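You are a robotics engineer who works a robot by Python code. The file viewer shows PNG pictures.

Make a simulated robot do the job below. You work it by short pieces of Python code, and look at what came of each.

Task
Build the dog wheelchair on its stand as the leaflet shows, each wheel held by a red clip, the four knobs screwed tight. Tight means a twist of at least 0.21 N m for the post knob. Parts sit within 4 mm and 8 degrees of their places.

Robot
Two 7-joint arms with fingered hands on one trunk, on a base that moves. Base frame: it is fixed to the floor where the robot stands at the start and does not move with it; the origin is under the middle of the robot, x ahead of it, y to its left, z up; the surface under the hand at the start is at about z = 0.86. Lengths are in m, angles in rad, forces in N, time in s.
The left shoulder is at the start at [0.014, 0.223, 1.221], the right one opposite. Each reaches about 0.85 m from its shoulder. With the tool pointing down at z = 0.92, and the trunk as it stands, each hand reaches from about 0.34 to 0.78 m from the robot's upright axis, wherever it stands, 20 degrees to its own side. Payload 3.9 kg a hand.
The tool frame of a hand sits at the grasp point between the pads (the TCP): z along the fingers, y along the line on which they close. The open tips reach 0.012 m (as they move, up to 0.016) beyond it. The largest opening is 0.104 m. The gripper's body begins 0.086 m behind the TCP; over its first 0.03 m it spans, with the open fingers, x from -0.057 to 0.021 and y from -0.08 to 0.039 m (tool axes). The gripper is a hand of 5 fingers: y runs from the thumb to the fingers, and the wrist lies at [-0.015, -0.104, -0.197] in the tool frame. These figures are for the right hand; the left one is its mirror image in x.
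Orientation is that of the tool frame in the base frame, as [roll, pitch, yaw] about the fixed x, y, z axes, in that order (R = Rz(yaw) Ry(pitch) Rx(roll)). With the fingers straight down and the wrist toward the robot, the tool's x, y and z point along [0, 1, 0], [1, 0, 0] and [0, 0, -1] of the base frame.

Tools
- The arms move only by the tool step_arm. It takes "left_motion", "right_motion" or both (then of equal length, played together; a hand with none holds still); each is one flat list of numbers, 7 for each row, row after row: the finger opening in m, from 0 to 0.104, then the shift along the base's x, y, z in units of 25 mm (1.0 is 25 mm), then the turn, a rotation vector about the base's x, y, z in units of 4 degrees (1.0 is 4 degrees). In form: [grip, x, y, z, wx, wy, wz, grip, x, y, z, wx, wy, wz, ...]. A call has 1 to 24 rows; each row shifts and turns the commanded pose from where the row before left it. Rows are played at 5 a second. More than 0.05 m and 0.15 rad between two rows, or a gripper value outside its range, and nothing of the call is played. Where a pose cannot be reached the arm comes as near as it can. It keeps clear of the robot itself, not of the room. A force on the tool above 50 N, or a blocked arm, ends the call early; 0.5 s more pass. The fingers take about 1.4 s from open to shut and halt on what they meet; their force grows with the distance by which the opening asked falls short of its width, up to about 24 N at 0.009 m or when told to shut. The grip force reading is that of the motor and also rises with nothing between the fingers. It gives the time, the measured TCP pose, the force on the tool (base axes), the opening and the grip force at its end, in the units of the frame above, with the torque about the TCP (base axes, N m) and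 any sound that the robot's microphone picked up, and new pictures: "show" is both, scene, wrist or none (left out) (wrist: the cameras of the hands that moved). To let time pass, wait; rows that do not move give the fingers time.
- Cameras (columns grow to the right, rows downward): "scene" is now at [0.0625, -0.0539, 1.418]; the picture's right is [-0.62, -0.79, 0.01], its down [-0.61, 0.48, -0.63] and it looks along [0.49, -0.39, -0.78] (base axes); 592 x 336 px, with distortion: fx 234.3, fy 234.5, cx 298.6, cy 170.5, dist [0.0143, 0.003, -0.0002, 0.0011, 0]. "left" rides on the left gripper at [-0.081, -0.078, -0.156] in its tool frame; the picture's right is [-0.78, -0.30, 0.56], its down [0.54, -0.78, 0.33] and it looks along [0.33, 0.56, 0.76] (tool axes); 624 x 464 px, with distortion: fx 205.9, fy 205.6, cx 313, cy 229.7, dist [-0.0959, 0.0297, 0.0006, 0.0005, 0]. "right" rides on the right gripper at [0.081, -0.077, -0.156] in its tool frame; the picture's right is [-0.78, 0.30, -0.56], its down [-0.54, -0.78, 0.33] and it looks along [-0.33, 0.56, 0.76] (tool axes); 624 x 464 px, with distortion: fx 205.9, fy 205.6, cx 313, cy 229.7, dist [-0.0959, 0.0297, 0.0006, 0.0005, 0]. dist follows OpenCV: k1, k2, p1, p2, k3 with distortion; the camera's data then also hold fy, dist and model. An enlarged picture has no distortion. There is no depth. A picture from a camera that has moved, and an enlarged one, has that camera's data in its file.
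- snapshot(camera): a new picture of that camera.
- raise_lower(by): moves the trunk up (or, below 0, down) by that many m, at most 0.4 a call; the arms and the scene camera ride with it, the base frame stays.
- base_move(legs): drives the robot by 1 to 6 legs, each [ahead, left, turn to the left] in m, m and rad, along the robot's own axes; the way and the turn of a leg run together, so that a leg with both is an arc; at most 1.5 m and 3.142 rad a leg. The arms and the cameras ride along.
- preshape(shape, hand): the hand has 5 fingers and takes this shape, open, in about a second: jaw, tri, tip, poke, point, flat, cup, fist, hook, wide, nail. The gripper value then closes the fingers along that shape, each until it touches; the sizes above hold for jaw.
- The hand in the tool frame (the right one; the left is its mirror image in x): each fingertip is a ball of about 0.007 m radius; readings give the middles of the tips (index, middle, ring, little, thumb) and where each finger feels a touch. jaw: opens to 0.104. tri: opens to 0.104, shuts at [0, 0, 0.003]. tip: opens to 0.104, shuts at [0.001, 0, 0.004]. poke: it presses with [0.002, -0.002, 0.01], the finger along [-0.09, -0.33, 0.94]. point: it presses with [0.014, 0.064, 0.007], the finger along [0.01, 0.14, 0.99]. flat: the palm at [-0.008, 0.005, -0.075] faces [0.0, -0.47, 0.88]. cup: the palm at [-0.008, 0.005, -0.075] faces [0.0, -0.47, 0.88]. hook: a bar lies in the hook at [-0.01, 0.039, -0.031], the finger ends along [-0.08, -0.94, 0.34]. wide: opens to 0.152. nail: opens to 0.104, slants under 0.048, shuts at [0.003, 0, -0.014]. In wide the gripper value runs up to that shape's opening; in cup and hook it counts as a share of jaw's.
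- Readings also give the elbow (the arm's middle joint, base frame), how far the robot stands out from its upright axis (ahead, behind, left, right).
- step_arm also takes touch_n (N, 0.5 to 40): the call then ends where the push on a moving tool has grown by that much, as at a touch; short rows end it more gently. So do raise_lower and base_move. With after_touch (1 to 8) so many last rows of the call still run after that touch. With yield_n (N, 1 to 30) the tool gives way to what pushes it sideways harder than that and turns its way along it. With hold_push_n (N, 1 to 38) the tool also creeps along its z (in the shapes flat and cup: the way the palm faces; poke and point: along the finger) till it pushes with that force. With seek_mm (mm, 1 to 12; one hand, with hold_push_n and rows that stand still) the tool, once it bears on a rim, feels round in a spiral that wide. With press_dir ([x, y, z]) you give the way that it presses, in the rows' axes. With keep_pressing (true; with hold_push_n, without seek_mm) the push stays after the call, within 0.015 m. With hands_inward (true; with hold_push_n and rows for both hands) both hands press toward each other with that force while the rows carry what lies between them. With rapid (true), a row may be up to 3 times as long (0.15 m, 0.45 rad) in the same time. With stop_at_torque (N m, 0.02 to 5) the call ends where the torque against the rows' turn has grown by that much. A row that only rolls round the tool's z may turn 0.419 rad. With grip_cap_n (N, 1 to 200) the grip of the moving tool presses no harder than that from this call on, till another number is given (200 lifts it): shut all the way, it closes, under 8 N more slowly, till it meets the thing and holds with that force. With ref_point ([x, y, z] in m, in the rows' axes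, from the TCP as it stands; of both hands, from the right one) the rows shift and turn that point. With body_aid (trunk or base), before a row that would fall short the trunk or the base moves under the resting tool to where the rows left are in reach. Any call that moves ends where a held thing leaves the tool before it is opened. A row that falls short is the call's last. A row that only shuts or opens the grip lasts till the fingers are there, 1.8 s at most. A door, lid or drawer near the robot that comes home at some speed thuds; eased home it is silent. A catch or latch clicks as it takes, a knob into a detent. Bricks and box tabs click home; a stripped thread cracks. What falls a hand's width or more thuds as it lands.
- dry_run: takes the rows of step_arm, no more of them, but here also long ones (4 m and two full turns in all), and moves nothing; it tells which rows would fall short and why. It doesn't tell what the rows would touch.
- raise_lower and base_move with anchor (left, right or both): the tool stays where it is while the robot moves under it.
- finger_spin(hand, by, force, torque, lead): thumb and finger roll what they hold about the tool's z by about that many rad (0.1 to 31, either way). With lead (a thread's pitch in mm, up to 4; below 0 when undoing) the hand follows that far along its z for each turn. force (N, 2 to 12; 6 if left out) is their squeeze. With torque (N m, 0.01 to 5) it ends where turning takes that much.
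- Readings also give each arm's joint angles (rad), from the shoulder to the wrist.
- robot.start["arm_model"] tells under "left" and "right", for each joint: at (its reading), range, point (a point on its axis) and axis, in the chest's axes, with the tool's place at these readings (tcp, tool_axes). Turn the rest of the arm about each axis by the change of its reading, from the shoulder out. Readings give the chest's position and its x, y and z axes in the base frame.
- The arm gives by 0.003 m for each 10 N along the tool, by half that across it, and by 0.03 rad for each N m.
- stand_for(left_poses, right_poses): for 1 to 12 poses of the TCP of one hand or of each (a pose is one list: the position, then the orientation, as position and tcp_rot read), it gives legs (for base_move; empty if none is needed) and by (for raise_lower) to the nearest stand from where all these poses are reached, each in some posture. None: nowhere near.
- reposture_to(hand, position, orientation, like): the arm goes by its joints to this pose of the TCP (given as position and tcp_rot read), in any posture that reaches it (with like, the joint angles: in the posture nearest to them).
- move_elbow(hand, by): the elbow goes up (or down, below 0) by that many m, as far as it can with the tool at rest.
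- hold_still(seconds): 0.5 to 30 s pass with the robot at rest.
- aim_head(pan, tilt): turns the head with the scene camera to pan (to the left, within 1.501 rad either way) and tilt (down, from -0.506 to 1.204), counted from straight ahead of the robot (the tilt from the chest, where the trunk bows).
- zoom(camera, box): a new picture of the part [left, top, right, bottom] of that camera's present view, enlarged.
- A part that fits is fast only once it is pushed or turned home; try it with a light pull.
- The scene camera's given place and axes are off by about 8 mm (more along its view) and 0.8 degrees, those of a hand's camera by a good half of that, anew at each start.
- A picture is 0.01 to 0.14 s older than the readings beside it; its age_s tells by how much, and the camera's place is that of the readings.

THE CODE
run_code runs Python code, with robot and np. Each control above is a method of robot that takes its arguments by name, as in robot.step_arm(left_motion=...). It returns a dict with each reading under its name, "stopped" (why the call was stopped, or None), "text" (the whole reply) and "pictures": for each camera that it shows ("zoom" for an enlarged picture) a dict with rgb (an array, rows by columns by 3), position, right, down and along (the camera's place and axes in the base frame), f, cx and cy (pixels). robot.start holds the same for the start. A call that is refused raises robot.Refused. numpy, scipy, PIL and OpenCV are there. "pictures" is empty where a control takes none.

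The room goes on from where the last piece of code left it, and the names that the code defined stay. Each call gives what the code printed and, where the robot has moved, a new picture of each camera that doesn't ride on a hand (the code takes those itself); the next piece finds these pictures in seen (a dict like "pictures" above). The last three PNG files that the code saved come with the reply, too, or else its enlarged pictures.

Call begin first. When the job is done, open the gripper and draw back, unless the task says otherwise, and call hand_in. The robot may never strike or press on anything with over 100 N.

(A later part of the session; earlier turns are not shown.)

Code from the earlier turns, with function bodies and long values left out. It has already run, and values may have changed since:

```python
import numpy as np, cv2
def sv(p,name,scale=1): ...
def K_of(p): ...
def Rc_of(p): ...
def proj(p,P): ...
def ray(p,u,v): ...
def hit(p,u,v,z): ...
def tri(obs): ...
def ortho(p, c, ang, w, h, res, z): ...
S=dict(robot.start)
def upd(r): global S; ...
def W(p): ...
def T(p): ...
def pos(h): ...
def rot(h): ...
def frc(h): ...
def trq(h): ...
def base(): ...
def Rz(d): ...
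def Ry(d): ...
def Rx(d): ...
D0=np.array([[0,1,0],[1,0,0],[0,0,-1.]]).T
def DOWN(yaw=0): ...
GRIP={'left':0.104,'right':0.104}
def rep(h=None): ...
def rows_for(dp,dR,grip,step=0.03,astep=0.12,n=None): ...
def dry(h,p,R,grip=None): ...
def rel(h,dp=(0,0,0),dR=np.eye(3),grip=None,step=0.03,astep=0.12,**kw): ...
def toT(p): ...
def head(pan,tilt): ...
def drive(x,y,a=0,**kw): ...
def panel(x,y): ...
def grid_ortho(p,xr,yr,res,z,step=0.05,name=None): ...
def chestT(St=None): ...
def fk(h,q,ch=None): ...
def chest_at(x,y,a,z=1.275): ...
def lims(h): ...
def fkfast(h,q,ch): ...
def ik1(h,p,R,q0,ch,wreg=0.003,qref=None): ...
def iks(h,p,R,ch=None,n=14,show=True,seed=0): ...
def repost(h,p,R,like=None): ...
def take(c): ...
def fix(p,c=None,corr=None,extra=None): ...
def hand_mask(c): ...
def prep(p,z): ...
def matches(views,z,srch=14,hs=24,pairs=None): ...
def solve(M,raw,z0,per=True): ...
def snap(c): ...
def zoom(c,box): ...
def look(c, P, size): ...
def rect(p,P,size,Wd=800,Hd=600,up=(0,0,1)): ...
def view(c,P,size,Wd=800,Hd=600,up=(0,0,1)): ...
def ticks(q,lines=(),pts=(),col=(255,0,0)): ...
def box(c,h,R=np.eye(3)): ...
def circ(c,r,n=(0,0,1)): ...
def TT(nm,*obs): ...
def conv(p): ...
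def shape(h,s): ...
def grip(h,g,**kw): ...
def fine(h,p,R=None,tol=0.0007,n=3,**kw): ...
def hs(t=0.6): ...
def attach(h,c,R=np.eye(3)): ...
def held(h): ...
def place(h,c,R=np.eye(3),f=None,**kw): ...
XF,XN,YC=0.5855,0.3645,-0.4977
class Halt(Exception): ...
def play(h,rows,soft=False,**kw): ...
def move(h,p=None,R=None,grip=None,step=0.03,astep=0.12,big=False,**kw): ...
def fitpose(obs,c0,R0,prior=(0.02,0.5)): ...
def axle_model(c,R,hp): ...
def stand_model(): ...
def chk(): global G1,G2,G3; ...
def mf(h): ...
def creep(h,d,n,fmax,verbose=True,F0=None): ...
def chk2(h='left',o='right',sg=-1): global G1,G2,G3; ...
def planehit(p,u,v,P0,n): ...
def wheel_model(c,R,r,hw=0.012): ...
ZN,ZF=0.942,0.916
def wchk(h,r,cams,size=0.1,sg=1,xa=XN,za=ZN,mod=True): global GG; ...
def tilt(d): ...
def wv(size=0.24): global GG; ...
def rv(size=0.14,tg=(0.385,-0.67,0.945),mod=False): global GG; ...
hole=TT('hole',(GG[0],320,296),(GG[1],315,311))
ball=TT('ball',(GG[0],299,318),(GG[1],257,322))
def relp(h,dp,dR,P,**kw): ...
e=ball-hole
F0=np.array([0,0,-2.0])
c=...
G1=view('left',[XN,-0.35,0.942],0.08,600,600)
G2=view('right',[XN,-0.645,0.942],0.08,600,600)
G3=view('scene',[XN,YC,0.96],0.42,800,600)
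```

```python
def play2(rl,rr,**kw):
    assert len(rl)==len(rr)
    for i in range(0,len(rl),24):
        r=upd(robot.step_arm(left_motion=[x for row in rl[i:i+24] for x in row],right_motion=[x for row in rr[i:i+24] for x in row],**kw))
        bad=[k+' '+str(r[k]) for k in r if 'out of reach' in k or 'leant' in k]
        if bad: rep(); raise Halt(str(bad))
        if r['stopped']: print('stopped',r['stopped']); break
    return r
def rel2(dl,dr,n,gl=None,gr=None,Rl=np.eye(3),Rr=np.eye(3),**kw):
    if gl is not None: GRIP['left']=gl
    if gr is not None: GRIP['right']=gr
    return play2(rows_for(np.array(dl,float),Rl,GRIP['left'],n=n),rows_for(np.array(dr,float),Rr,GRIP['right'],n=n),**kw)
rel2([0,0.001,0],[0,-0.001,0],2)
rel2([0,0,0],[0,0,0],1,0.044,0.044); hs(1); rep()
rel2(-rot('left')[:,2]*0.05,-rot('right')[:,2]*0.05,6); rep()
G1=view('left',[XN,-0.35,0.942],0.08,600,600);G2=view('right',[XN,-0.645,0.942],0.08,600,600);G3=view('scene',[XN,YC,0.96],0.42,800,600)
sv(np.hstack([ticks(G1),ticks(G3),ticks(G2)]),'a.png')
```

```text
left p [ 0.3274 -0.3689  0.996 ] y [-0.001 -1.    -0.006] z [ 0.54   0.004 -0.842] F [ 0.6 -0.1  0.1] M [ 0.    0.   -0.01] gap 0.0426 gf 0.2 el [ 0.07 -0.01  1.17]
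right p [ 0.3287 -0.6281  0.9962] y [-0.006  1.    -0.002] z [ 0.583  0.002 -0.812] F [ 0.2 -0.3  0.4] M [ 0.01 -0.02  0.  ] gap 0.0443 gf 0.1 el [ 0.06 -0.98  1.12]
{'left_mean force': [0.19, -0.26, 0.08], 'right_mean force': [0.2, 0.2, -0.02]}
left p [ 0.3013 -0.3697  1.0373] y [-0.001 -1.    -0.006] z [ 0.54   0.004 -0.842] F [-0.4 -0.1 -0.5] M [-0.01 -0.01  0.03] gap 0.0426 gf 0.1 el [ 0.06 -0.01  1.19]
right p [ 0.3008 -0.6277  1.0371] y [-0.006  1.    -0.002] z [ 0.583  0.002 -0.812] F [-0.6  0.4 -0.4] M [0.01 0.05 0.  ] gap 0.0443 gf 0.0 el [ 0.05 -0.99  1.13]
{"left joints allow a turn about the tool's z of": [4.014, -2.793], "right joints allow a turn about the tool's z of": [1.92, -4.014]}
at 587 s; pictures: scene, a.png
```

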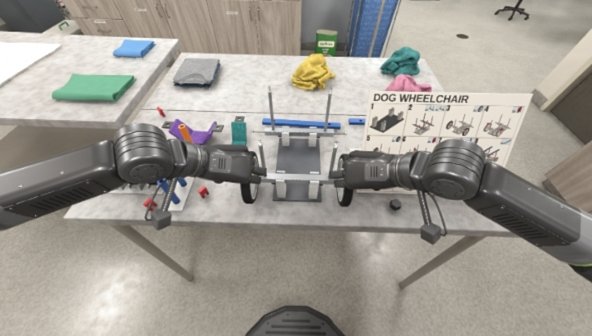

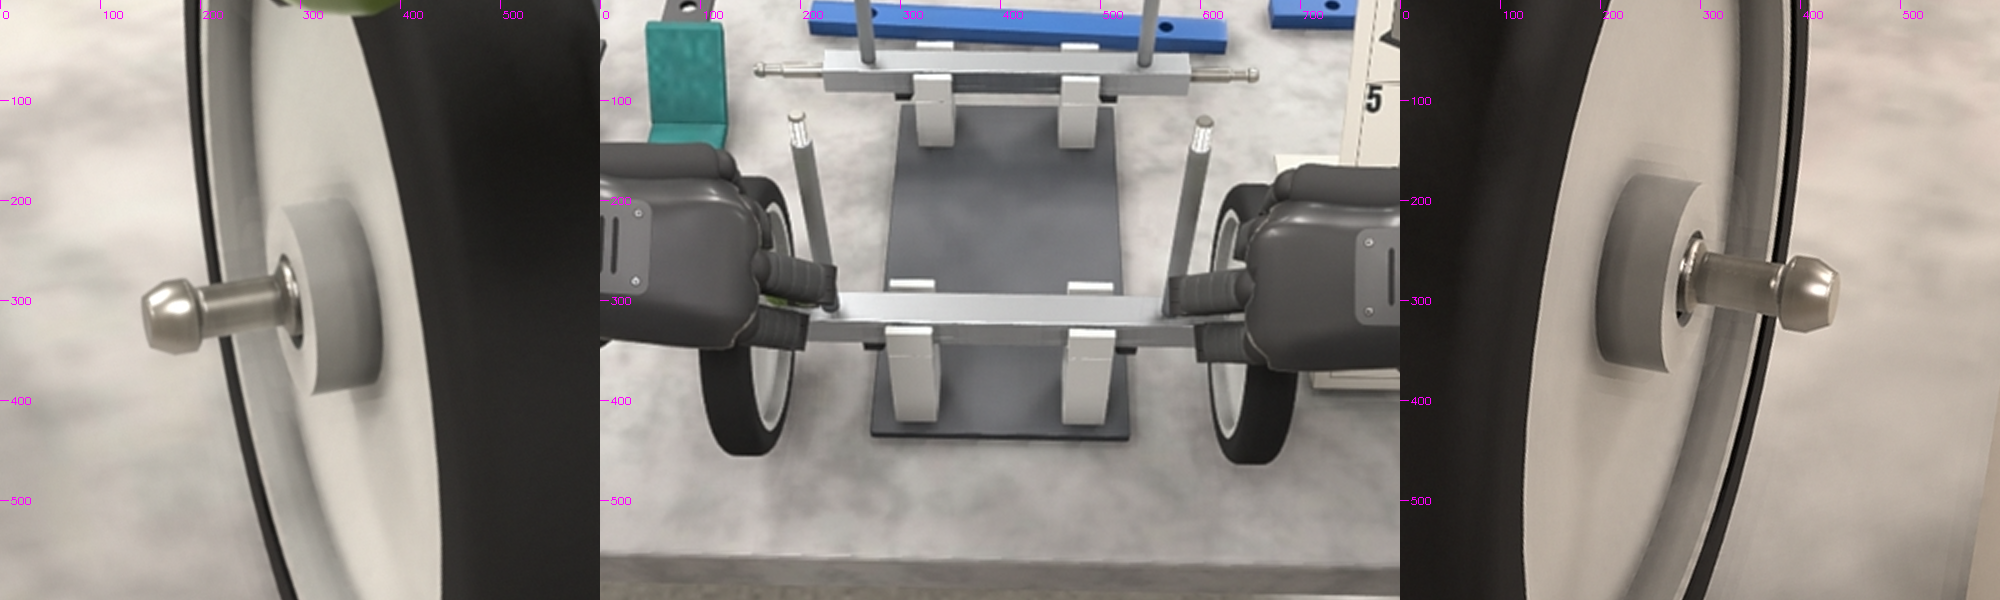

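```python
move('right',[0.27,-0.70,1.17],DOWN(60),step=0.025); move('left',[0.29,-0.30,1.14],DOWN(-60),step=0.025)
move('left',[0.36,-0.10,1.06],DOWN(-20)); rep('left')
K1=view('left',[0.35,-0.205,0.875],0.08,500,500); K3=view('left',[0.325,-0.075,0.875],0.12,500,500)
move('left',[0.30,-0.20,1.04],DOWN(20)); rep('left')
K2=view('left',[0.35,-0.205,0.875],0.08,500,500); K4=view('left',[0.325,-0.075,0.875],0.12,500,500)
move('left',[0.33,-0.08,1.12],DOWN(0))
K5=view('scene',[0.35,-0.205,0.875],0.08,500,500); K6=view('scene',[0.325,-0.075,0.875],0.12,500,500)
sv(np.vstack([np.hstack([ticks(K1),ticks(K2),ticks(K5)]),np.hstack([ticks(K3),ticks(K4),ticks(K6)])]),'a.png')
```

```text
left p [ 0.3589 -0.1     1.0599] y [ 0.94  -0.341 -0.007] z [-0.005  0.005 -1.   ] F [ 0.4 -0.3  0.3] M [-0.01 -0.06  0.  ] gap 0.0426 gf 0.1 el [-0.03  0.04  1.25]
{"left joints allow a turn about the tool's z of": [2.793, -2.967]}
left p [ 0.2997 -0.2013  1.0404] y [0.942 0.336 0.007] z [ 0.006  0.004 -1.   ] F [-0.2 -0.2 -0.2] M [-0.   -0.02  0.03] gap 0.0426 gf 0.0 el [0.02 0.02 1.23]
{"left joints allow a turn about the tool's z of": [4.189, -1.571]}
at 596 s; pictures: scene, a.png
```

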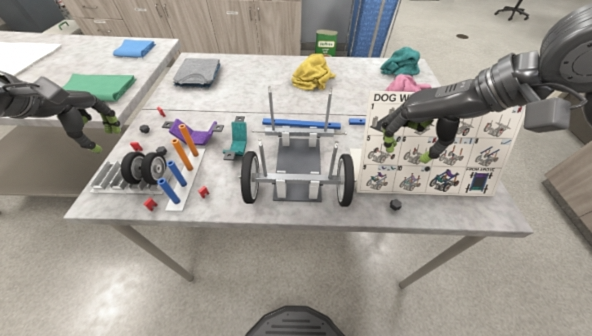

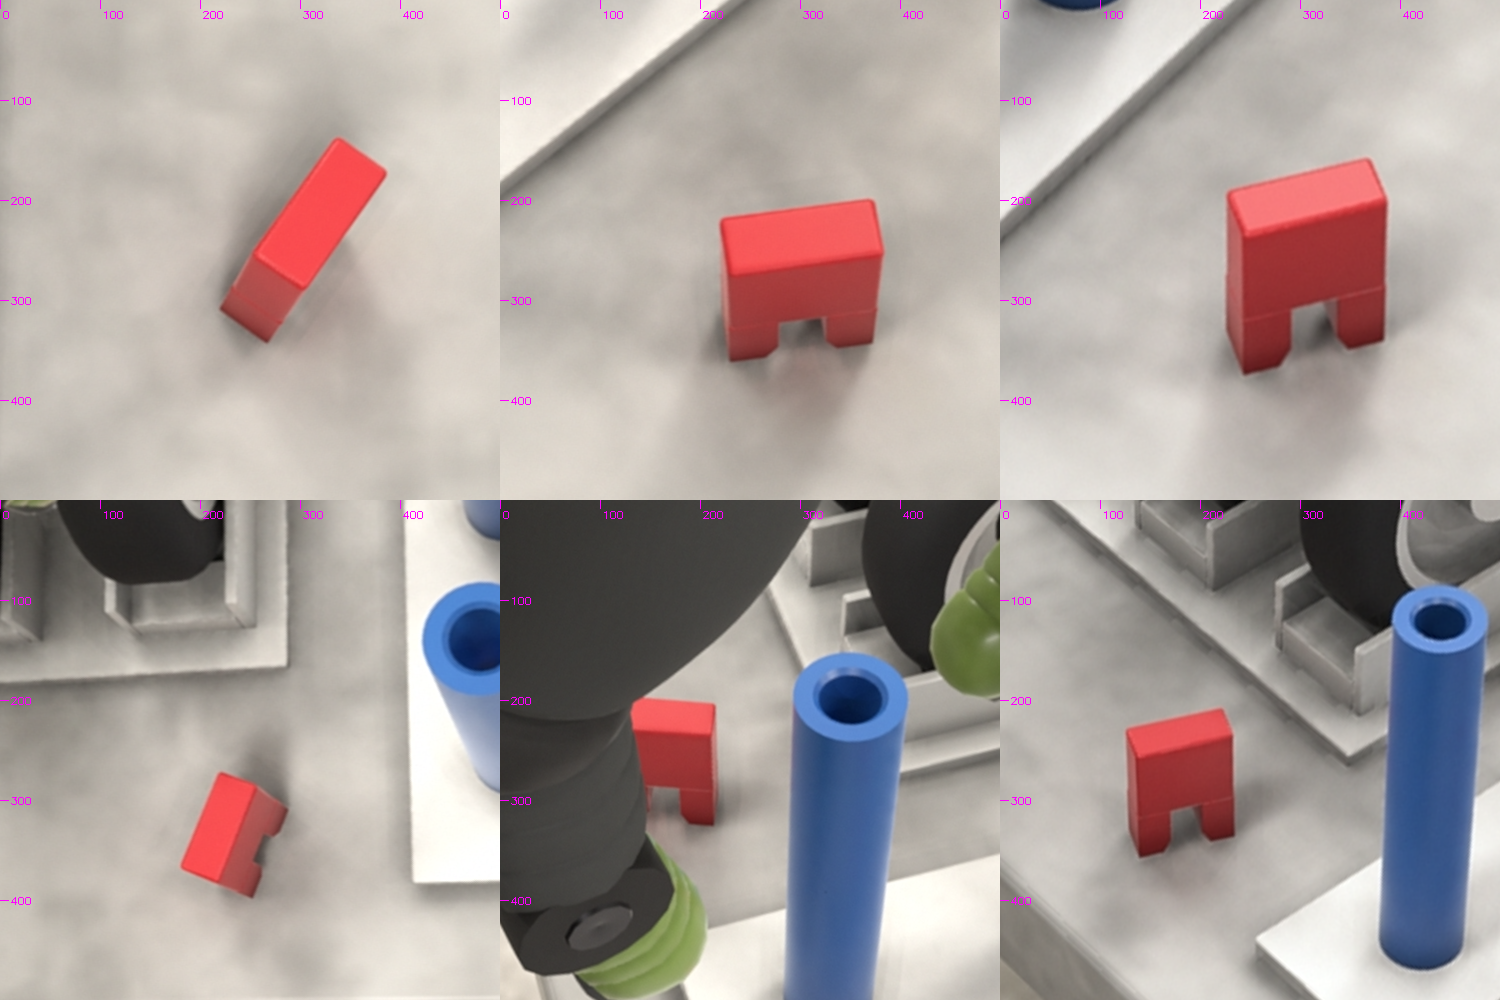

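```python
a=TT('top near-right',(K1,304,291),(K2,231,276),(K5,243,236)); b=TT('top far-right',(K1,388,173),(K2,384,253),(K5,387,201))
c=TT('top far-left',(K1,338,136),(K2,373,198),(K5,369,157)); d=TT('top near-left',(K1,253,252),(K2,220,218),(K5,227,191))
e=TT('bot near-right',(K1,268,343),(K2,229,362),(K5,244,376)); TT('slot top',(K2,278,322),(K5,291,308));TT('slot top2',(K2,823,317) if False else (K2,324,317),(K5,337,298))
cD=(a+b+c+d)/4; w=(b-a+c-d)/2; print(cD,np.linalg.norm(w),np.degrees(np.arctan2(w[1],w[0])),np.linalg.norm((a-d+b-c)/2),cD[2]-e[2])
a=TT('C nr',(K3,221,383),(K6,137,257)); b=TT('C fr',(K3,258,286),(K6,234,235)); c=TT('C fl',(K3,220,271),(K6,223,208)); d=TT('C nl',(K3,180,367),(K6,126,229))
cC=(a+b+c+d)/4; w=(b-a+c-d)/2; print(cC,np.linalg.norm(w),np.degrees(np.arctan2(w[1],w[0])))
```

```text
top near-right [ 0.3399 -0.2112  0.8921] [5.3 3.9 4.8]
top far-right [ 0.3593 -0.2244  0.8923] [5.4 2.3 4.7]
top far-left [ 0.3648 -0.2166  0.8921] [4.3 2.4 4.8]
top near-left [ 0.3455 -0.2033  0.8921] [3.7 2.8 4.9]
bot near-right [ 0.3395 -0.2113  0.8568] [4.  2.3 4.9]
slot top [ 0.345  -0.2171  0.8747] [0.7 0.7]
slot top2 [ 0.3509 -0.2216  0.8749] [1.5 1.5]
[ 0.35234714 -0.21389088  0.89214079] 0.023492849714542192 -34.47041754428355 0.009620509502637742 0.03529664120493148
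C nr [ 0.2917 -0.0732  0.8942] [2.9 2.8]
C fr [ 0.3136 -0.0817  0.8936] [3.7 3.6]
C fl [ 0.3176 -0.0726  0.8928] [3.9 3.7]
C nl [ 0.2958 -0.0635  0.8929] [3.8 3.6]
[ 0.30464166 -0.07274287  0.89337784] 0.02357250874521386 -21.968127681377805
at 596 s; pictures: none, as the robot has not moved
```

```python
move('right',[0.26,-0.72,1.18],DOWN(10)); shape('right','tip'); grip('right',0.042)
move('left',[0.33,-0.12,1.16],DOWN(-20))
r=drive(-0.13,-0.10,0); rep()
def clip_model(top,R):
    top=np.array(top,float)
    pts=[(-.012,0),(.012,0),(.012,-.034),(.0055,-.034),(.0036,-.031),(.0036,-.020),(-.0036,-.020),(-.0036,-.031),(-.0055,-.034),(-.012,-.034),(-.012,0)]
    L=[[top+R@[a,s*0.0048,b] for a,b in pts] for s in(-1,1)]
    return L+[[top+R@[a,s*0.0048,b] for s in(-1,1)] for a,b in [pts[0],pts[1],pts[2],pts[9]]]
RD=Rz(-34.5); RGD=RD@Rx(32)@D0
pD=np.array([0.3523,-0.2139,0.8845])-RGD[:,2]*0.0035
o=iks('right',pD,RGD,n=6)
move('right',[0.32,-0.24,1.08],DOWN(-20)); move('right',pD+[0,0,0.09],RGD,step=0.02); fine('right',pD+[0,0,0.035],RGD,step=0.012); rep('right'); print(S['right_joint angles'])
move('left',[0.40,-0.02,1.10],DOWN(-70)); rep('left')
head(-0.2,1.0)
m=clip_model([0.3523,-0.2139,0.893],RD)
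def tv(tg,size,m=(),cams=('right','left','scene'),pts=(),name='a.png',px=600):
    global GG
    GG=[view(k,tg,size,px,px) for k in cams]
    sv(np.hstack([ticks(g,m,pts) for g in GG]),name)
tv([0.3523,-0.2139,0.895],0.12,m)
```

```text
base [-0.127 -0.103 -0.002] None
left p [0.3044 0.2766 1.1592] y [ 0.935 -0.355  0.004] z [ 0.004  0.001 -1.   ] F [-0.1 -0.5  0.5] M [ 0.01 -0.02  0.05] gap 0.0426 gf 0.1 el [-0.06  0.44  1.27]
right p [ 0.2293 -0.3235  1.1785] y [0.987 0.159 0.003] z [ 0.002  0.005 -1.   ] F [-0.3  0.5  0.5] M [ 0.04  0.01 -0.02] gap 0.0423 gf 0.1 el [ 0.05 -0.6   1.23]
m 0.62 [ 0.28  0.45 -0.69  1.9  -0.05 -1.2   1.62] el [-0.02 -0.45  1.  ] wr [ 0.2  -0.25  1.05]
m 0.00 [ 0.02 -0.4   0.09  1.9  -0.23 -1.05  0.56] el [-0.09 -0.2   0.98] wr [ 0.2  -0.25  1.05]
right p [ 0.3521 -0.2151  0.9222] y [ 0.826 -0.563 -0.006] z [ 0.295  0.442 -0.847] F [-0.8 -0.4  0.2] M [ 0.   -0.01 -0.02] gap 0.0423 gf 0.0 el [ 0.07 -0.53  1.11]
{"right joints allow a turn about the tool's z of": [1.571, -6.283]}
[0.817, 0.731, -1.328, 1.983, 0.168, -1.257, 2.14]
left p [ 0.3992 -0.02    1.1021] y [ 0.339 -0.941 -0.004] z [-0.001  0.003 -1.   ] F [-0.6 -0.1  1.2] M [ 0.01 -0.02 -0.03] gap 0.0426 gf 0.0 el [0.16 0.28 1.21]
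{"left joints allow a turn about the tool's z of": [1.396, -3.491]}
at 616 s; pictures: scene, a.png
```

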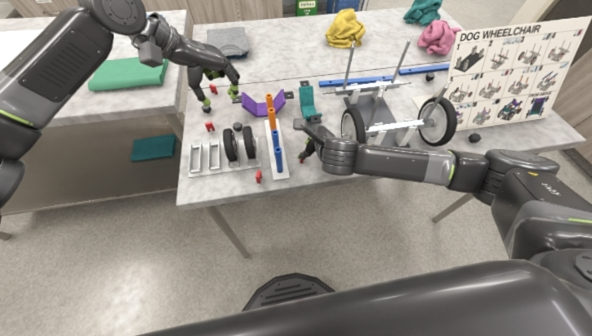

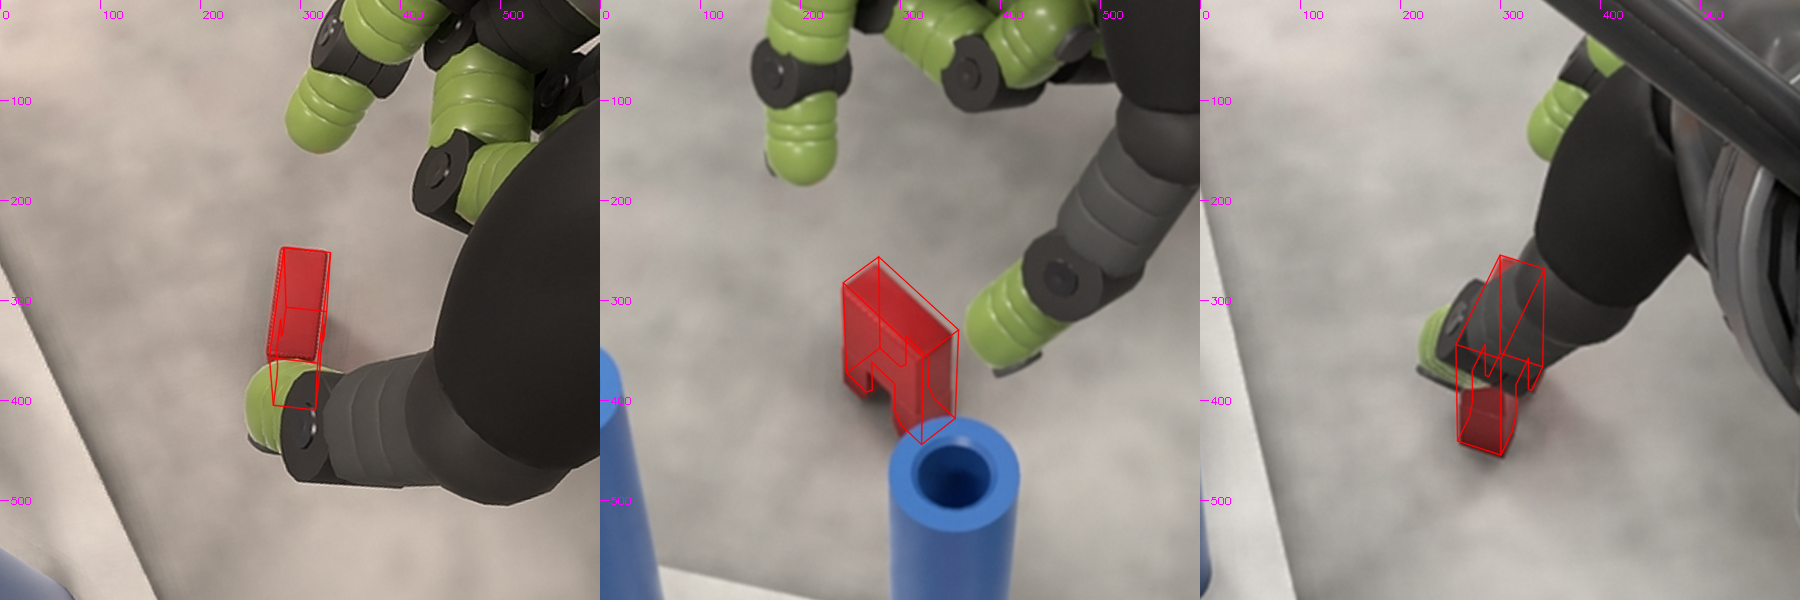

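```python
pD=np.array([0.3526,-0.2134,0.8845])-RGD[:,2]*0.003
fine('right',pD,RGD,step=0.006,touch_n=3); rep('right'); print(pos('right')-pD)
grip('right',0.031); hs(0.5); print(S['right_fingertips'])
tv([0.3523,-0.2139,0.885],0.08,m,pts=[pos('right')+rot('right')@np.array(S['right_fingertips'][i]) for i in(0,4)])
```

```text
right p [ 0.3509 -0.2133  0.8861] y [ 0.826 -0.563 -0.004] z [ 0.298  0.444 -0.845] F [-0.6 -0.4 -0.1] M [ 0.02 -0.02  0.02] gap 0.0423 gf 0.1 el [ 0.07 -0.52  1.09]
{"right joints allow a turn about the tool's z of": [1.745, -6.109]}
[-0.00080132  0.00136521 -0.00094414]
[[-0.0003, 0.024, 0.0036], [-0.0091, -0.0041, -0.0475], [-0.0251, -0.0062, -0.0552], [-0.0358, -0.0083, -0.0618], [-0.0003, -0.0242, 0.0031]]
at 621 s; pictures: scene, a.png
```

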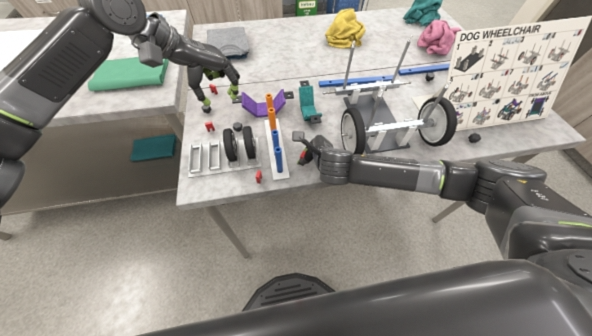

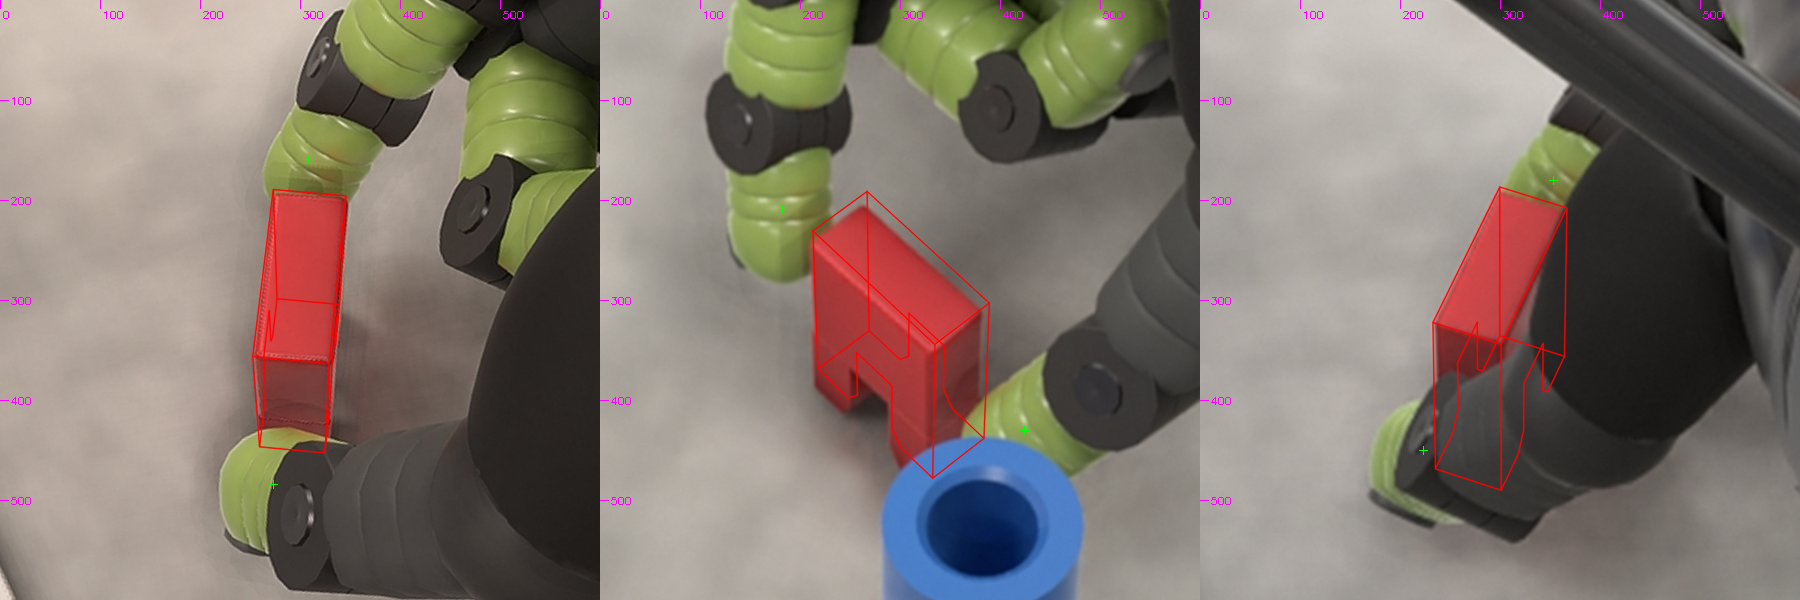

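```python
grip('right',0.010); hs(0.8); rep('right')
attach('right',[0.3526,-0.2134,0.893],RD)
rel('right',[0,0,0.06],step=0.008); hs(0.5); rep('right')
c,R=held('right'); tv(c-[0,0,0.012],0.07,clip_model(c,R))
```

```text
right p [ 0.3511 -0.2137  0.8862] y [ 0.824 -0.567 -0.004] z [ 0.299  0.441 -0.846] F [0.2 0.3 0.3] M [ 0.02 -0.   -0.05] gap 0.0169 gf 19.2 el [ 0.07 -0.52  1.09]
{'left_mean force': [0.09, 0.11, -0.23], 'right_mean force': [-0.49, 0.04, 0.41], 'right_touch': [[0.0, 0.011, 0.004], None, None, None, [0.0003, -0.0131, 0.0027]]}
right p [ 0.3519 -0.2143  0.9455] y [ 0.824 -0.567 -0.004] z [ 0.299  0.441 -0.846] F [ 0.   0.2 -0.1] M [-0.02 -0.01  0.  ] gap 0.0174 gf 18.7 el [ 0.08 -0.53  1.12]
{'left_mean force': [0.23, 0.02, -0.29], 'right_mean force': [0.09, -0.04, 0.01], 'right_touch': [[0.0006, 0.0106, 0.0047], None, None, None, [0.0018, -0.0125, 0.0026]]}
at 626 s; pictures: scene, a.png
```

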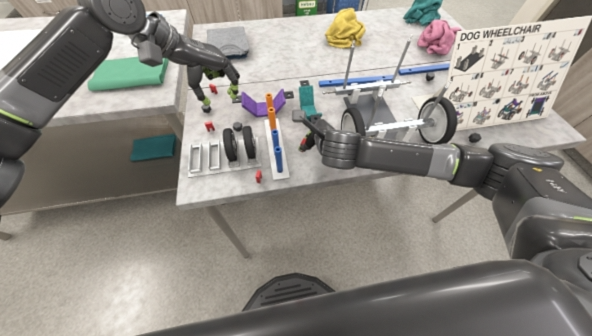

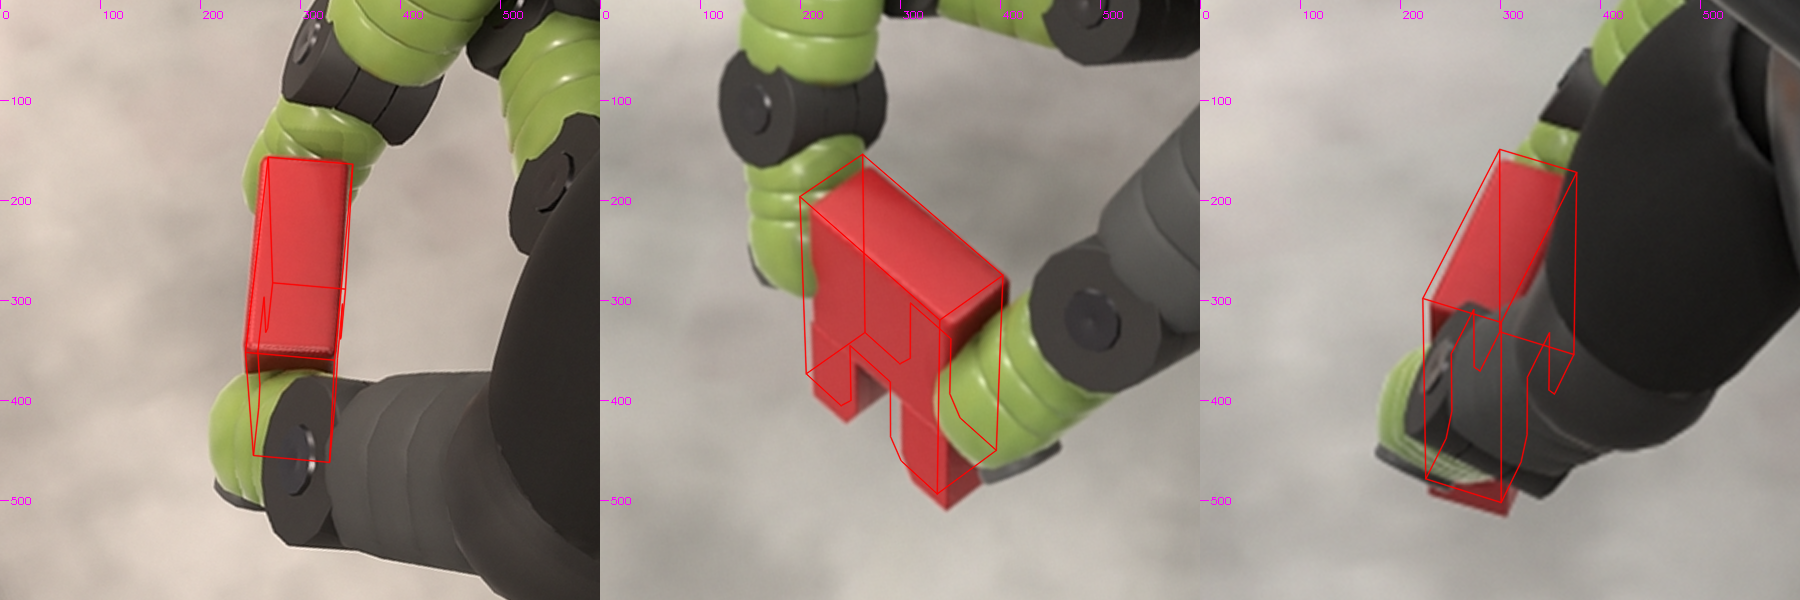

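```python
c,R=held('right'); attach('right',c-[0,0,0.0013],R)
place('right',[0.30,-0.22,1.10],Rz(-10),step=0.025); place('right',[0.27,-0.27,1.16],step=0.025); rep('right')
move('left',[0.30,0.17,1.18],DOWN(-10)); rep('left')
r=drive(-0.12,-0.78,0); rep()
YR_=YC-0.153
place('right',[0.33,-0.69,1.08],step=0.025); place('right',[XN+0.001,YR_-0.008,1.03],step=0.015); place('right',[XN+0.001,YR_-0.003,ZN+0.05],step=0.008,touch_n=2.5); hs(0.5); rep('right'); print(S['right_joint angles'])
head(0.2,0.9)
def stub_model(xa,za,sg):
    L=[]
    for o_,r_ in[(0.1455,0.013),(0.147,0.0049),(0.147,0.0035),(0.159,0.0035),(0.1605,0.0049),(0.167,0.003)]: L+=circ([xa,YC+sg*o_,za],r_,(0,1,0))
    return L
c,R=held('right'); tv([XN,YR_,ZN+0.02],0.1,clip_model(c,R)+stub_model(XN+0.001,ZN,-1),cams=('right','scene'),px=700)
```

```text
right p [ 0.2682 -0.2725  1.1537] y [ 1.    -0.004 -0.002] z [ 0.001  0.536 -0.844] F [-0.7  0.6  0. ] M [0.   0.   0.05] gap 0.0174 gf 19.5 el [-0.01 -0.64  1.25]
{'right_touch': [[0.0008, 0.0113, 0.0038], None, None, None, [0.0011, -0.0124, 0.0031]], "right joints allow a turn about the tool's z of": [1.92, -3.84]}
left p [0.3006 0.17   1.1821] y [ 0.985 -0.174  0.001] z [ 0.    -0.002 -1.   ] F [-0.7 -0.2 -0.9] M [ 0.04 -0.01  0.  ] gap 0.0426 gf 0.0 el [0.02 0.42 1.26]
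{'right_touch': [[0.0003, 0.0111, 0.0041], None, None, None, [0.0011, -0.013, 0.0033]], "left joints allow a turn about the tool's z of": [3.491, -2.618]}
base [-0.122 -0.783 -0.005] None
left p [ 0.3089 -0.5108  1.1811] y [ 0.983 -0.182  0.001] z [ 0.    -0.002 -1.   ] F [-0.6  0.1 -0.2] M [-0.01 -0.   -0.02] gap 0.0426 gf 0.0 el [ 0.04 -0.26  1.26]
right p [ 0.273  -0.9518  1.1541] y [ 1.    -0.008 -0.005] z [ 0.     0.534 -0.846] F [0.5 0.1 0.6] M [-0.04  0.01  0.02] gap 0.0172 gf 19.2 el [-0.   -1.31  1.25]
{'right_touch': [[0.0003, 0.011, 0.0042], None, None, None, [0.0004, -0.0139, 0.0033]]}
right p [ 0.3637 -0.6545  0.9873] y [ 1.     0.    -0.008] z [-0.007  0.533 -0.846] F [-0.  -0.4  0.1] M [ 0.01  0.03 -0.06] gap 0.0173 gf 19.2 el [ 0.18 -1.06  1.13]
{'left_mean force': [0.46, 0.2, 0.22], 'right_mean force': [-0.44, 0.2, -0.19], 'right_touch': [[-0.0001, 0.0107, 0.0036], None, None, None, [0.0013, -0.0132, 0.0029]]}
[1.103, 0.237, -1.414, 1.651, 0.518, -1.052, 1.693]
at 646 s; pictures: scene, a.png
```

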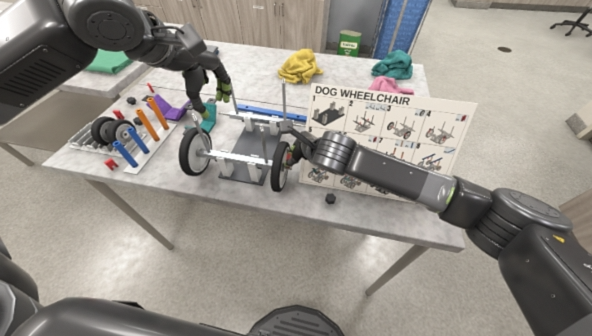

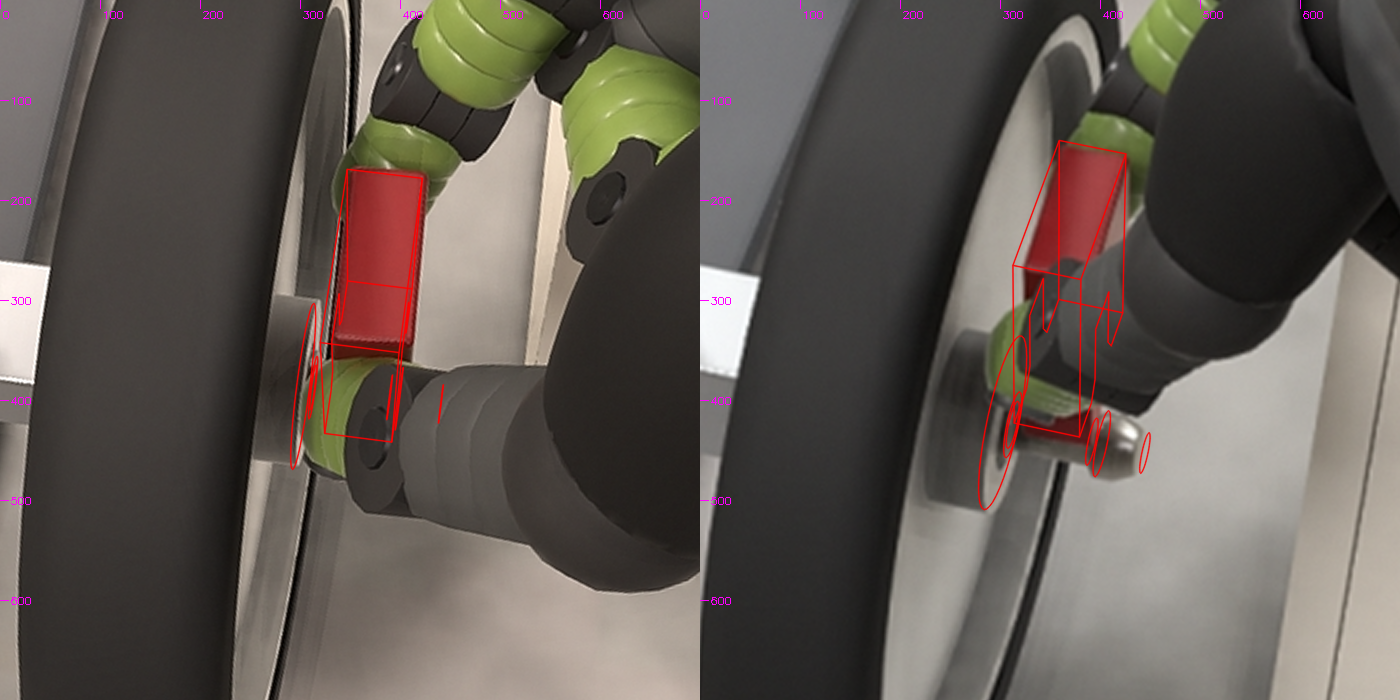

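```python
c,R=held('right'); attach('right',c+[0.0003,-0.0012,0],R); print(held('right')[0])
place('right',[XN+0.001,YR_,ZN+0.041],step=0.003,touch_n=2.5,f=fine); hs(0.5); print(held('right')[0],mf('right'))
c,R=held('right'); tv([XN,YR_,ZN+0.01],0.06,clip_model(c,R)+stub_model(XN+0.001,ZN,-1),cams=('right','scene'),px=600)
sv(np.hstack([g['rgb'] for g in GG]),'b.png')
```

```text
[ 0.36504723 -0.65461244  0.99289733]
[ 0.36355948 -0.65125977  0.98328744] [ 0.12707933  0.25308268 -0.26      ]
at 649 s; pictures: scene, a.png, b.png
```

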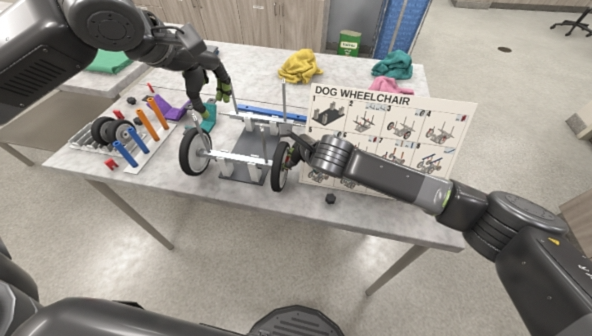

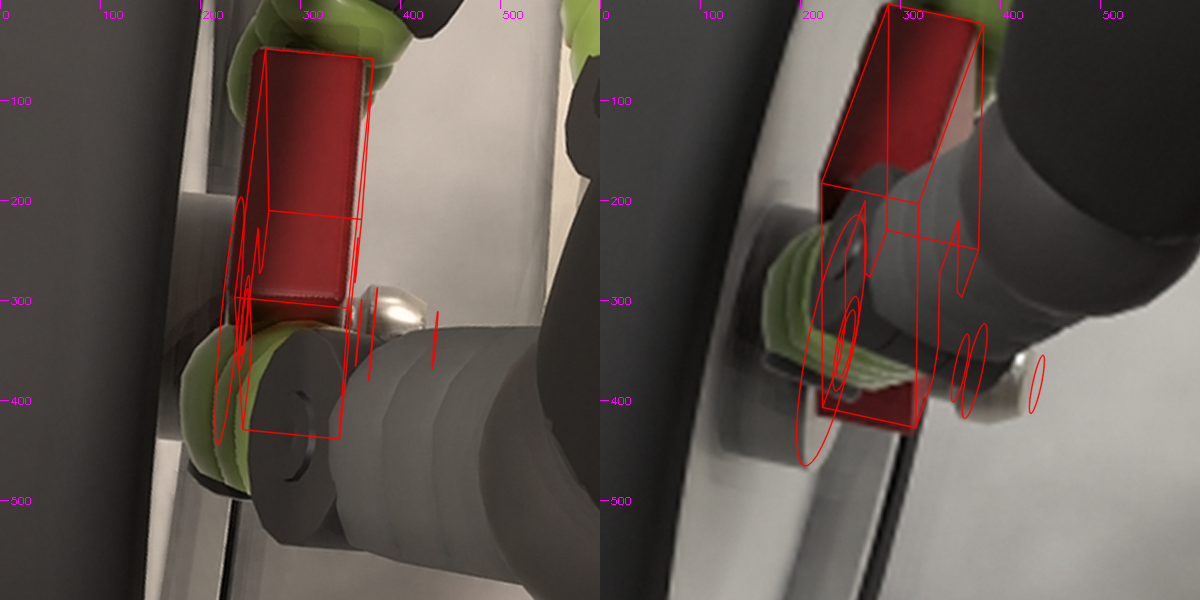

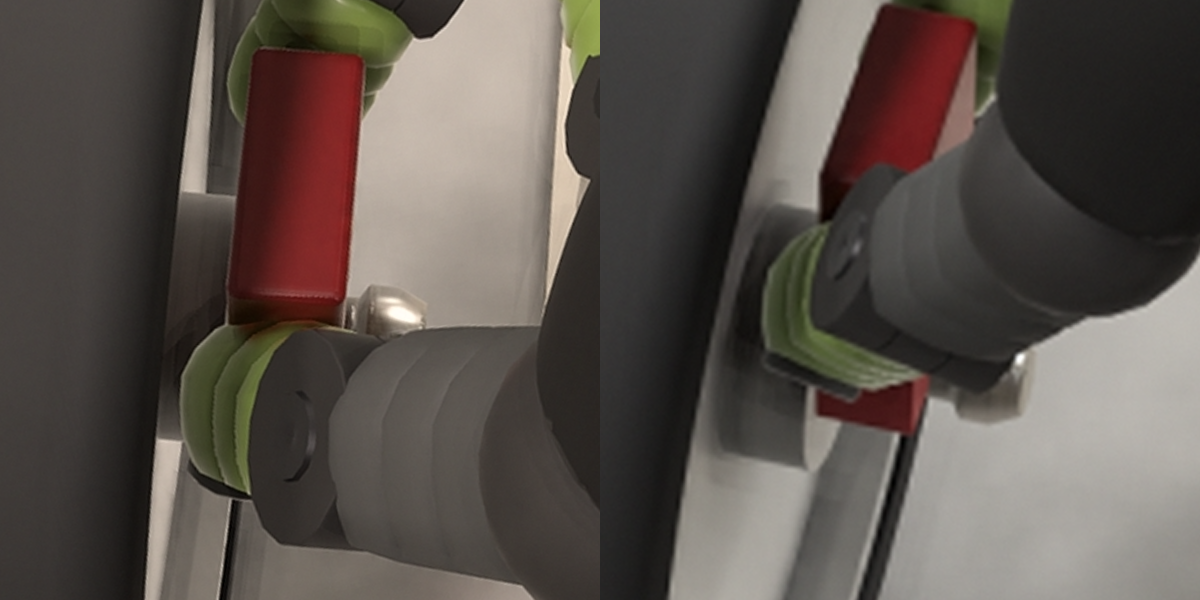

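```python
rel('right',[0.002,0,-0.002],step=0.001); hs(0.5); print(held('right')[0])
creep('right',[0,0,-0.002],10,2.5); print(held('right')[0],held('right')[0][2]-ZN)
c,R=held('right'); tv([XN,YR_,ZN+0.01],0.06,cams=('right','scene'),px=600)
```

```text
[ 0.36667061 -0.65209096  0.98018744]
[ 0.3663 -0.6509  0.9733] [-0.1  0.   0. ] [0.02 0.02 0.01] 
[ 0.3648 -0.6512  0.9717] [-0.6  0.4 -0.2] [ 0.    0.   -0.03] 
[ 0.3652 -0.6522  0.97  ] [ 0.2 -0.2 -0.2] [-0.02 -0.01  0.04] 
[ 0.3661 -0.6528  0.969 ] [ 0.3 -0.   0.1] [-0.02 -0.03 -0.02] 
[ 0.3659 -0.6521  0.9667] [0.7 0.  0.1] [-0.02 -0.02 -0.02] 
[ 0.3668 -0.651   0.9635] [ 0.1  0.3 -0.6] [ 0.01 -0.01 -0.04] 
[ 0.3666 -0.6518  0.9614] [0.9 0.  0.2] [-0.02 -0.02 -0.04] 
[ 0.3667 -0.6518  0.9608] [0.2 0.1 0.6] [ 0.01 -0.04  0.  ] 
[ 0.3666 -0.652   0.9605] [ 0.1 -0.2  3.8] [ 0.01 -0.06 -0.04] {'heard': 'snap'}
[ 0.36794733 -0.65213627  0.96599281] 0.023992810618471694
at 659 s; pictures: scene, a.png
```

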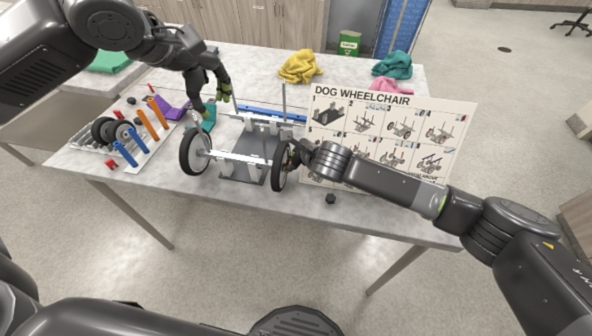

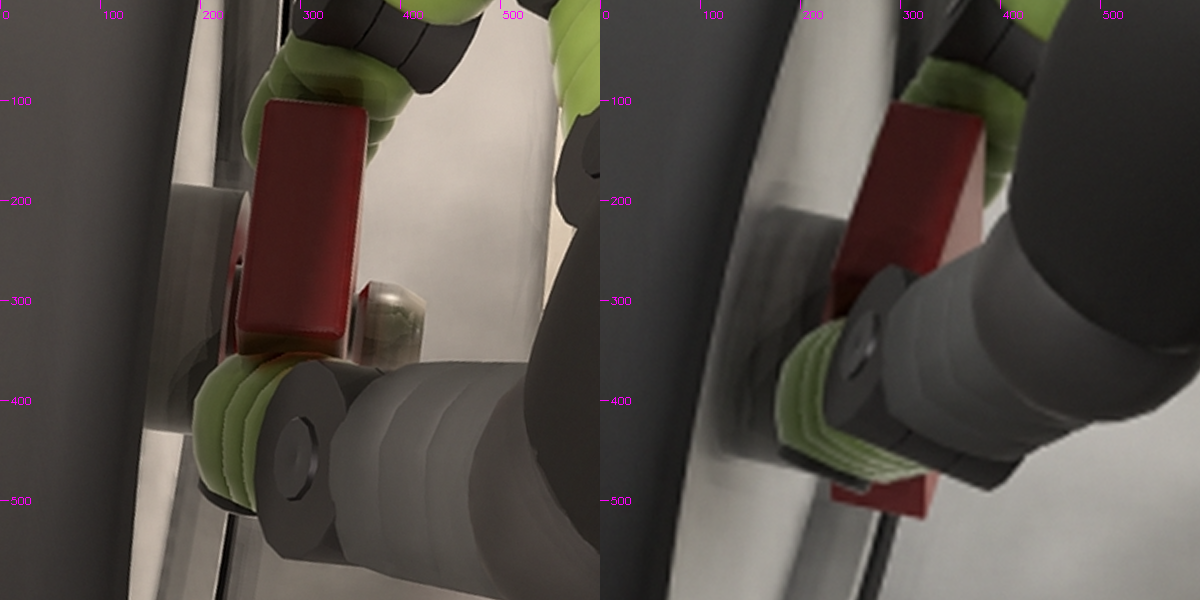

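```python
creep('right',[0,0,0.001],7,1.0)
rel('right',[0,0,-0.001])
grip('right',0.038); hs(0.5); rep('right')
rel('right',-rot('right')[:,2]*0.02+[0,-0.006,0],step=0.006); rel('right',[-0.03,-0.02,0.05],step=0.015); rep('right')
tv([XN,YR_,ZN+0.01],0.08,cams=('right','scene'),px=600)
```

```text
[ 0.3668 -0.6519  0.9607] [-0.8 -0.3  3.2] [ 0.01 -0.07 -0.01] 
[ 0.3669 -0.6519  0.9609] [-0.2  0.4  1.1] [ 0.03 -0.01 -0.01] 
[ 0.367  -0.652   0.9611] [-0.4  0.6  0.3] [-0.01 -0.03  0.  ] 
[ 0.3667 -0.6518  0.9613] [ 0.2  0.5 -1.7] [ 0.   -0.06 -0.02] 
right p [ 0.3669 -0.6519  0.9611] y [ 1.     0.003 -0.011] z [-0.011  0.538 -0.843] F [ 0.8 -0.6 -0.1] M [ 0.01 -0.02  0.  ] gap 0.0374 gf 0.1 el [ 0.17 -1.06  1.12]
{'left_mean force': [-0.35, -0.07, 0.01], 'right_mean force': [-0.15, -0.26, -0.18]}
right p [ 0.3349 -0.6891  1.0289] y [ 1.     0.002 -0.01 ] z [-0.01   0.538 -0.843] F [0.7 0.2 0.8] M [-0.03 -0.01 -0.01] gap 0.0374 gf 0.0 el [ 0.17 -1.1   1.15]
{"right joints allow a turn about the tool's z of": [1.92, -4.887]}
at 668 s; pictures: scene, a.png
```

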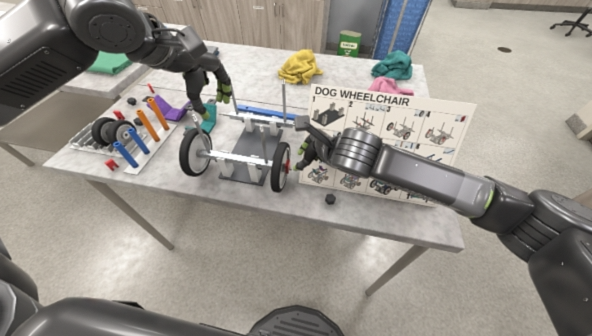

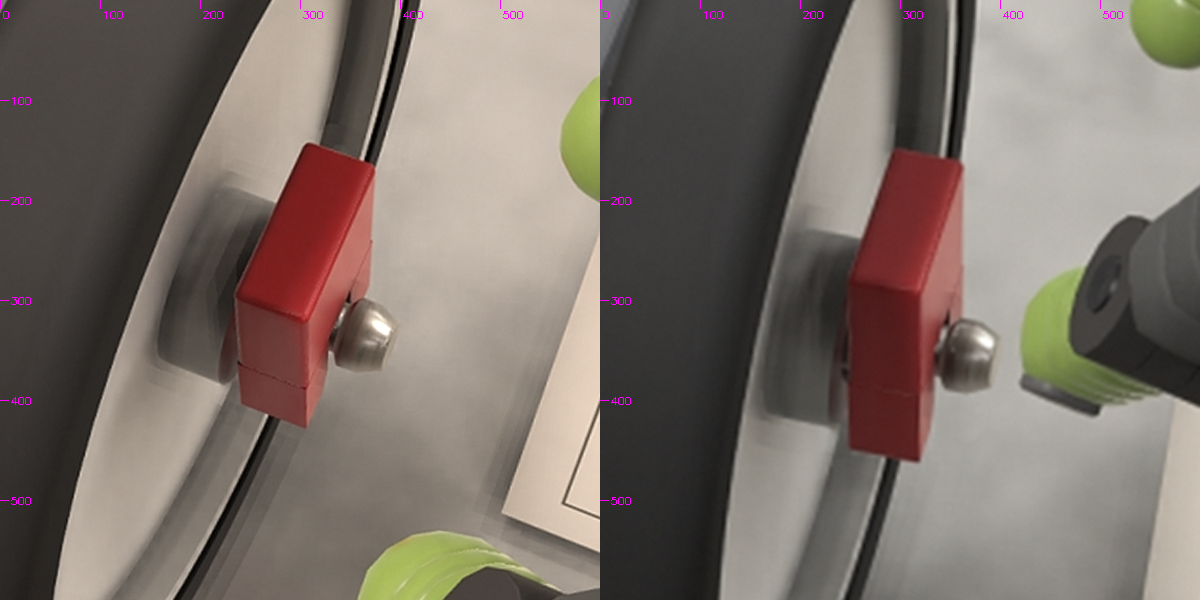

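```python
move('right',[0.27,-0.82,1.12],Rx(15)@DOWN(0),step=0.025); move('right',[0.27,-1.0,1.2],DOWN(10)); rep('right')
shape('left','tip'); grip('left',0.042)
r=drive(-0.06,-0.12,0); rep()
head(0.3,0.85)
move('left',[0.56,0.13,1.08],DOWN(-40)); rep('left')
K1=view('left',[0.53,0.07,0.88],0.09,500,500); K2=view('scene',[0.53,0.07,0.88],0.09,500,500)
move('left',[0.54,0.16,1.06],DOWN(-80)); rep('left')
K3=view('left',[0.53,0.07,0.88],0.09,500,500)
sv(np.hstack([ticks(K1),ticks(K2),ticks(K3)]),'a.png')
```

```text
right p [ 0.2725 -0.9985  1.2006] y [ 0.985  0.175 -0.003] z [-0.003  0.003 -1.   ] F [-0.2 -0.3  0.1] M [-0.02 -0.02  0.01] gap 0.0374 gf 0.1 el [ 0.06 -1.29  1.29]
{"right joints allow a turn about the tool's z of": [2.443, -3.665]}
base [-0.061 -0.118 -0.009] None
left p [0.3733 0.1527 1.1847] y [ 0.983 -0.182  0.001] z [ 0.001 -0.    -1.   ] F [0.9 0.5 0.7] M [ 0.   -0.01 -0.01] gap 0.043 gf 0.2 el [0.1  0.4  1.26]
right p [ 0.337  -0.3326  1.1996] y [ 0.985  0.173 -0.003] z [-0.003  0.004 -1.   ] F [-0.1  0.1  0. ] M [-0.01  0.02 -0.01] gap 0.0374 gf 0.0 el [ 0.12 -0.62  1.29]
left p [0.5608 0.1289 1.0797] y [ 0.765 -0.644 -0.005] z [-0.002  0.004 -1.   ] F [-0.4  0.5 -1.4] M [ 0.01 -0.02  0.02] gap 0.043 gf 0.0 el [0.21 0.3  1.21]
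{"left joints allow a turn about the tool's z of": [0.873, -2.443]}
left p [0.5399 0.1618 1.061 ] y [ 0.17  -0.985  0.008] z [ 0.001 -0.007 -1.   ] F [-0.2  0.  -0.3] M [-0.01  0.01  0.02] gap 0.043 gf 0.2 el [0.23 0.27 1.23]
{"left joints allow a turn about the tool's z of": [0.175, -3.491]}
at 686 s; pictures: scene, a.png
```

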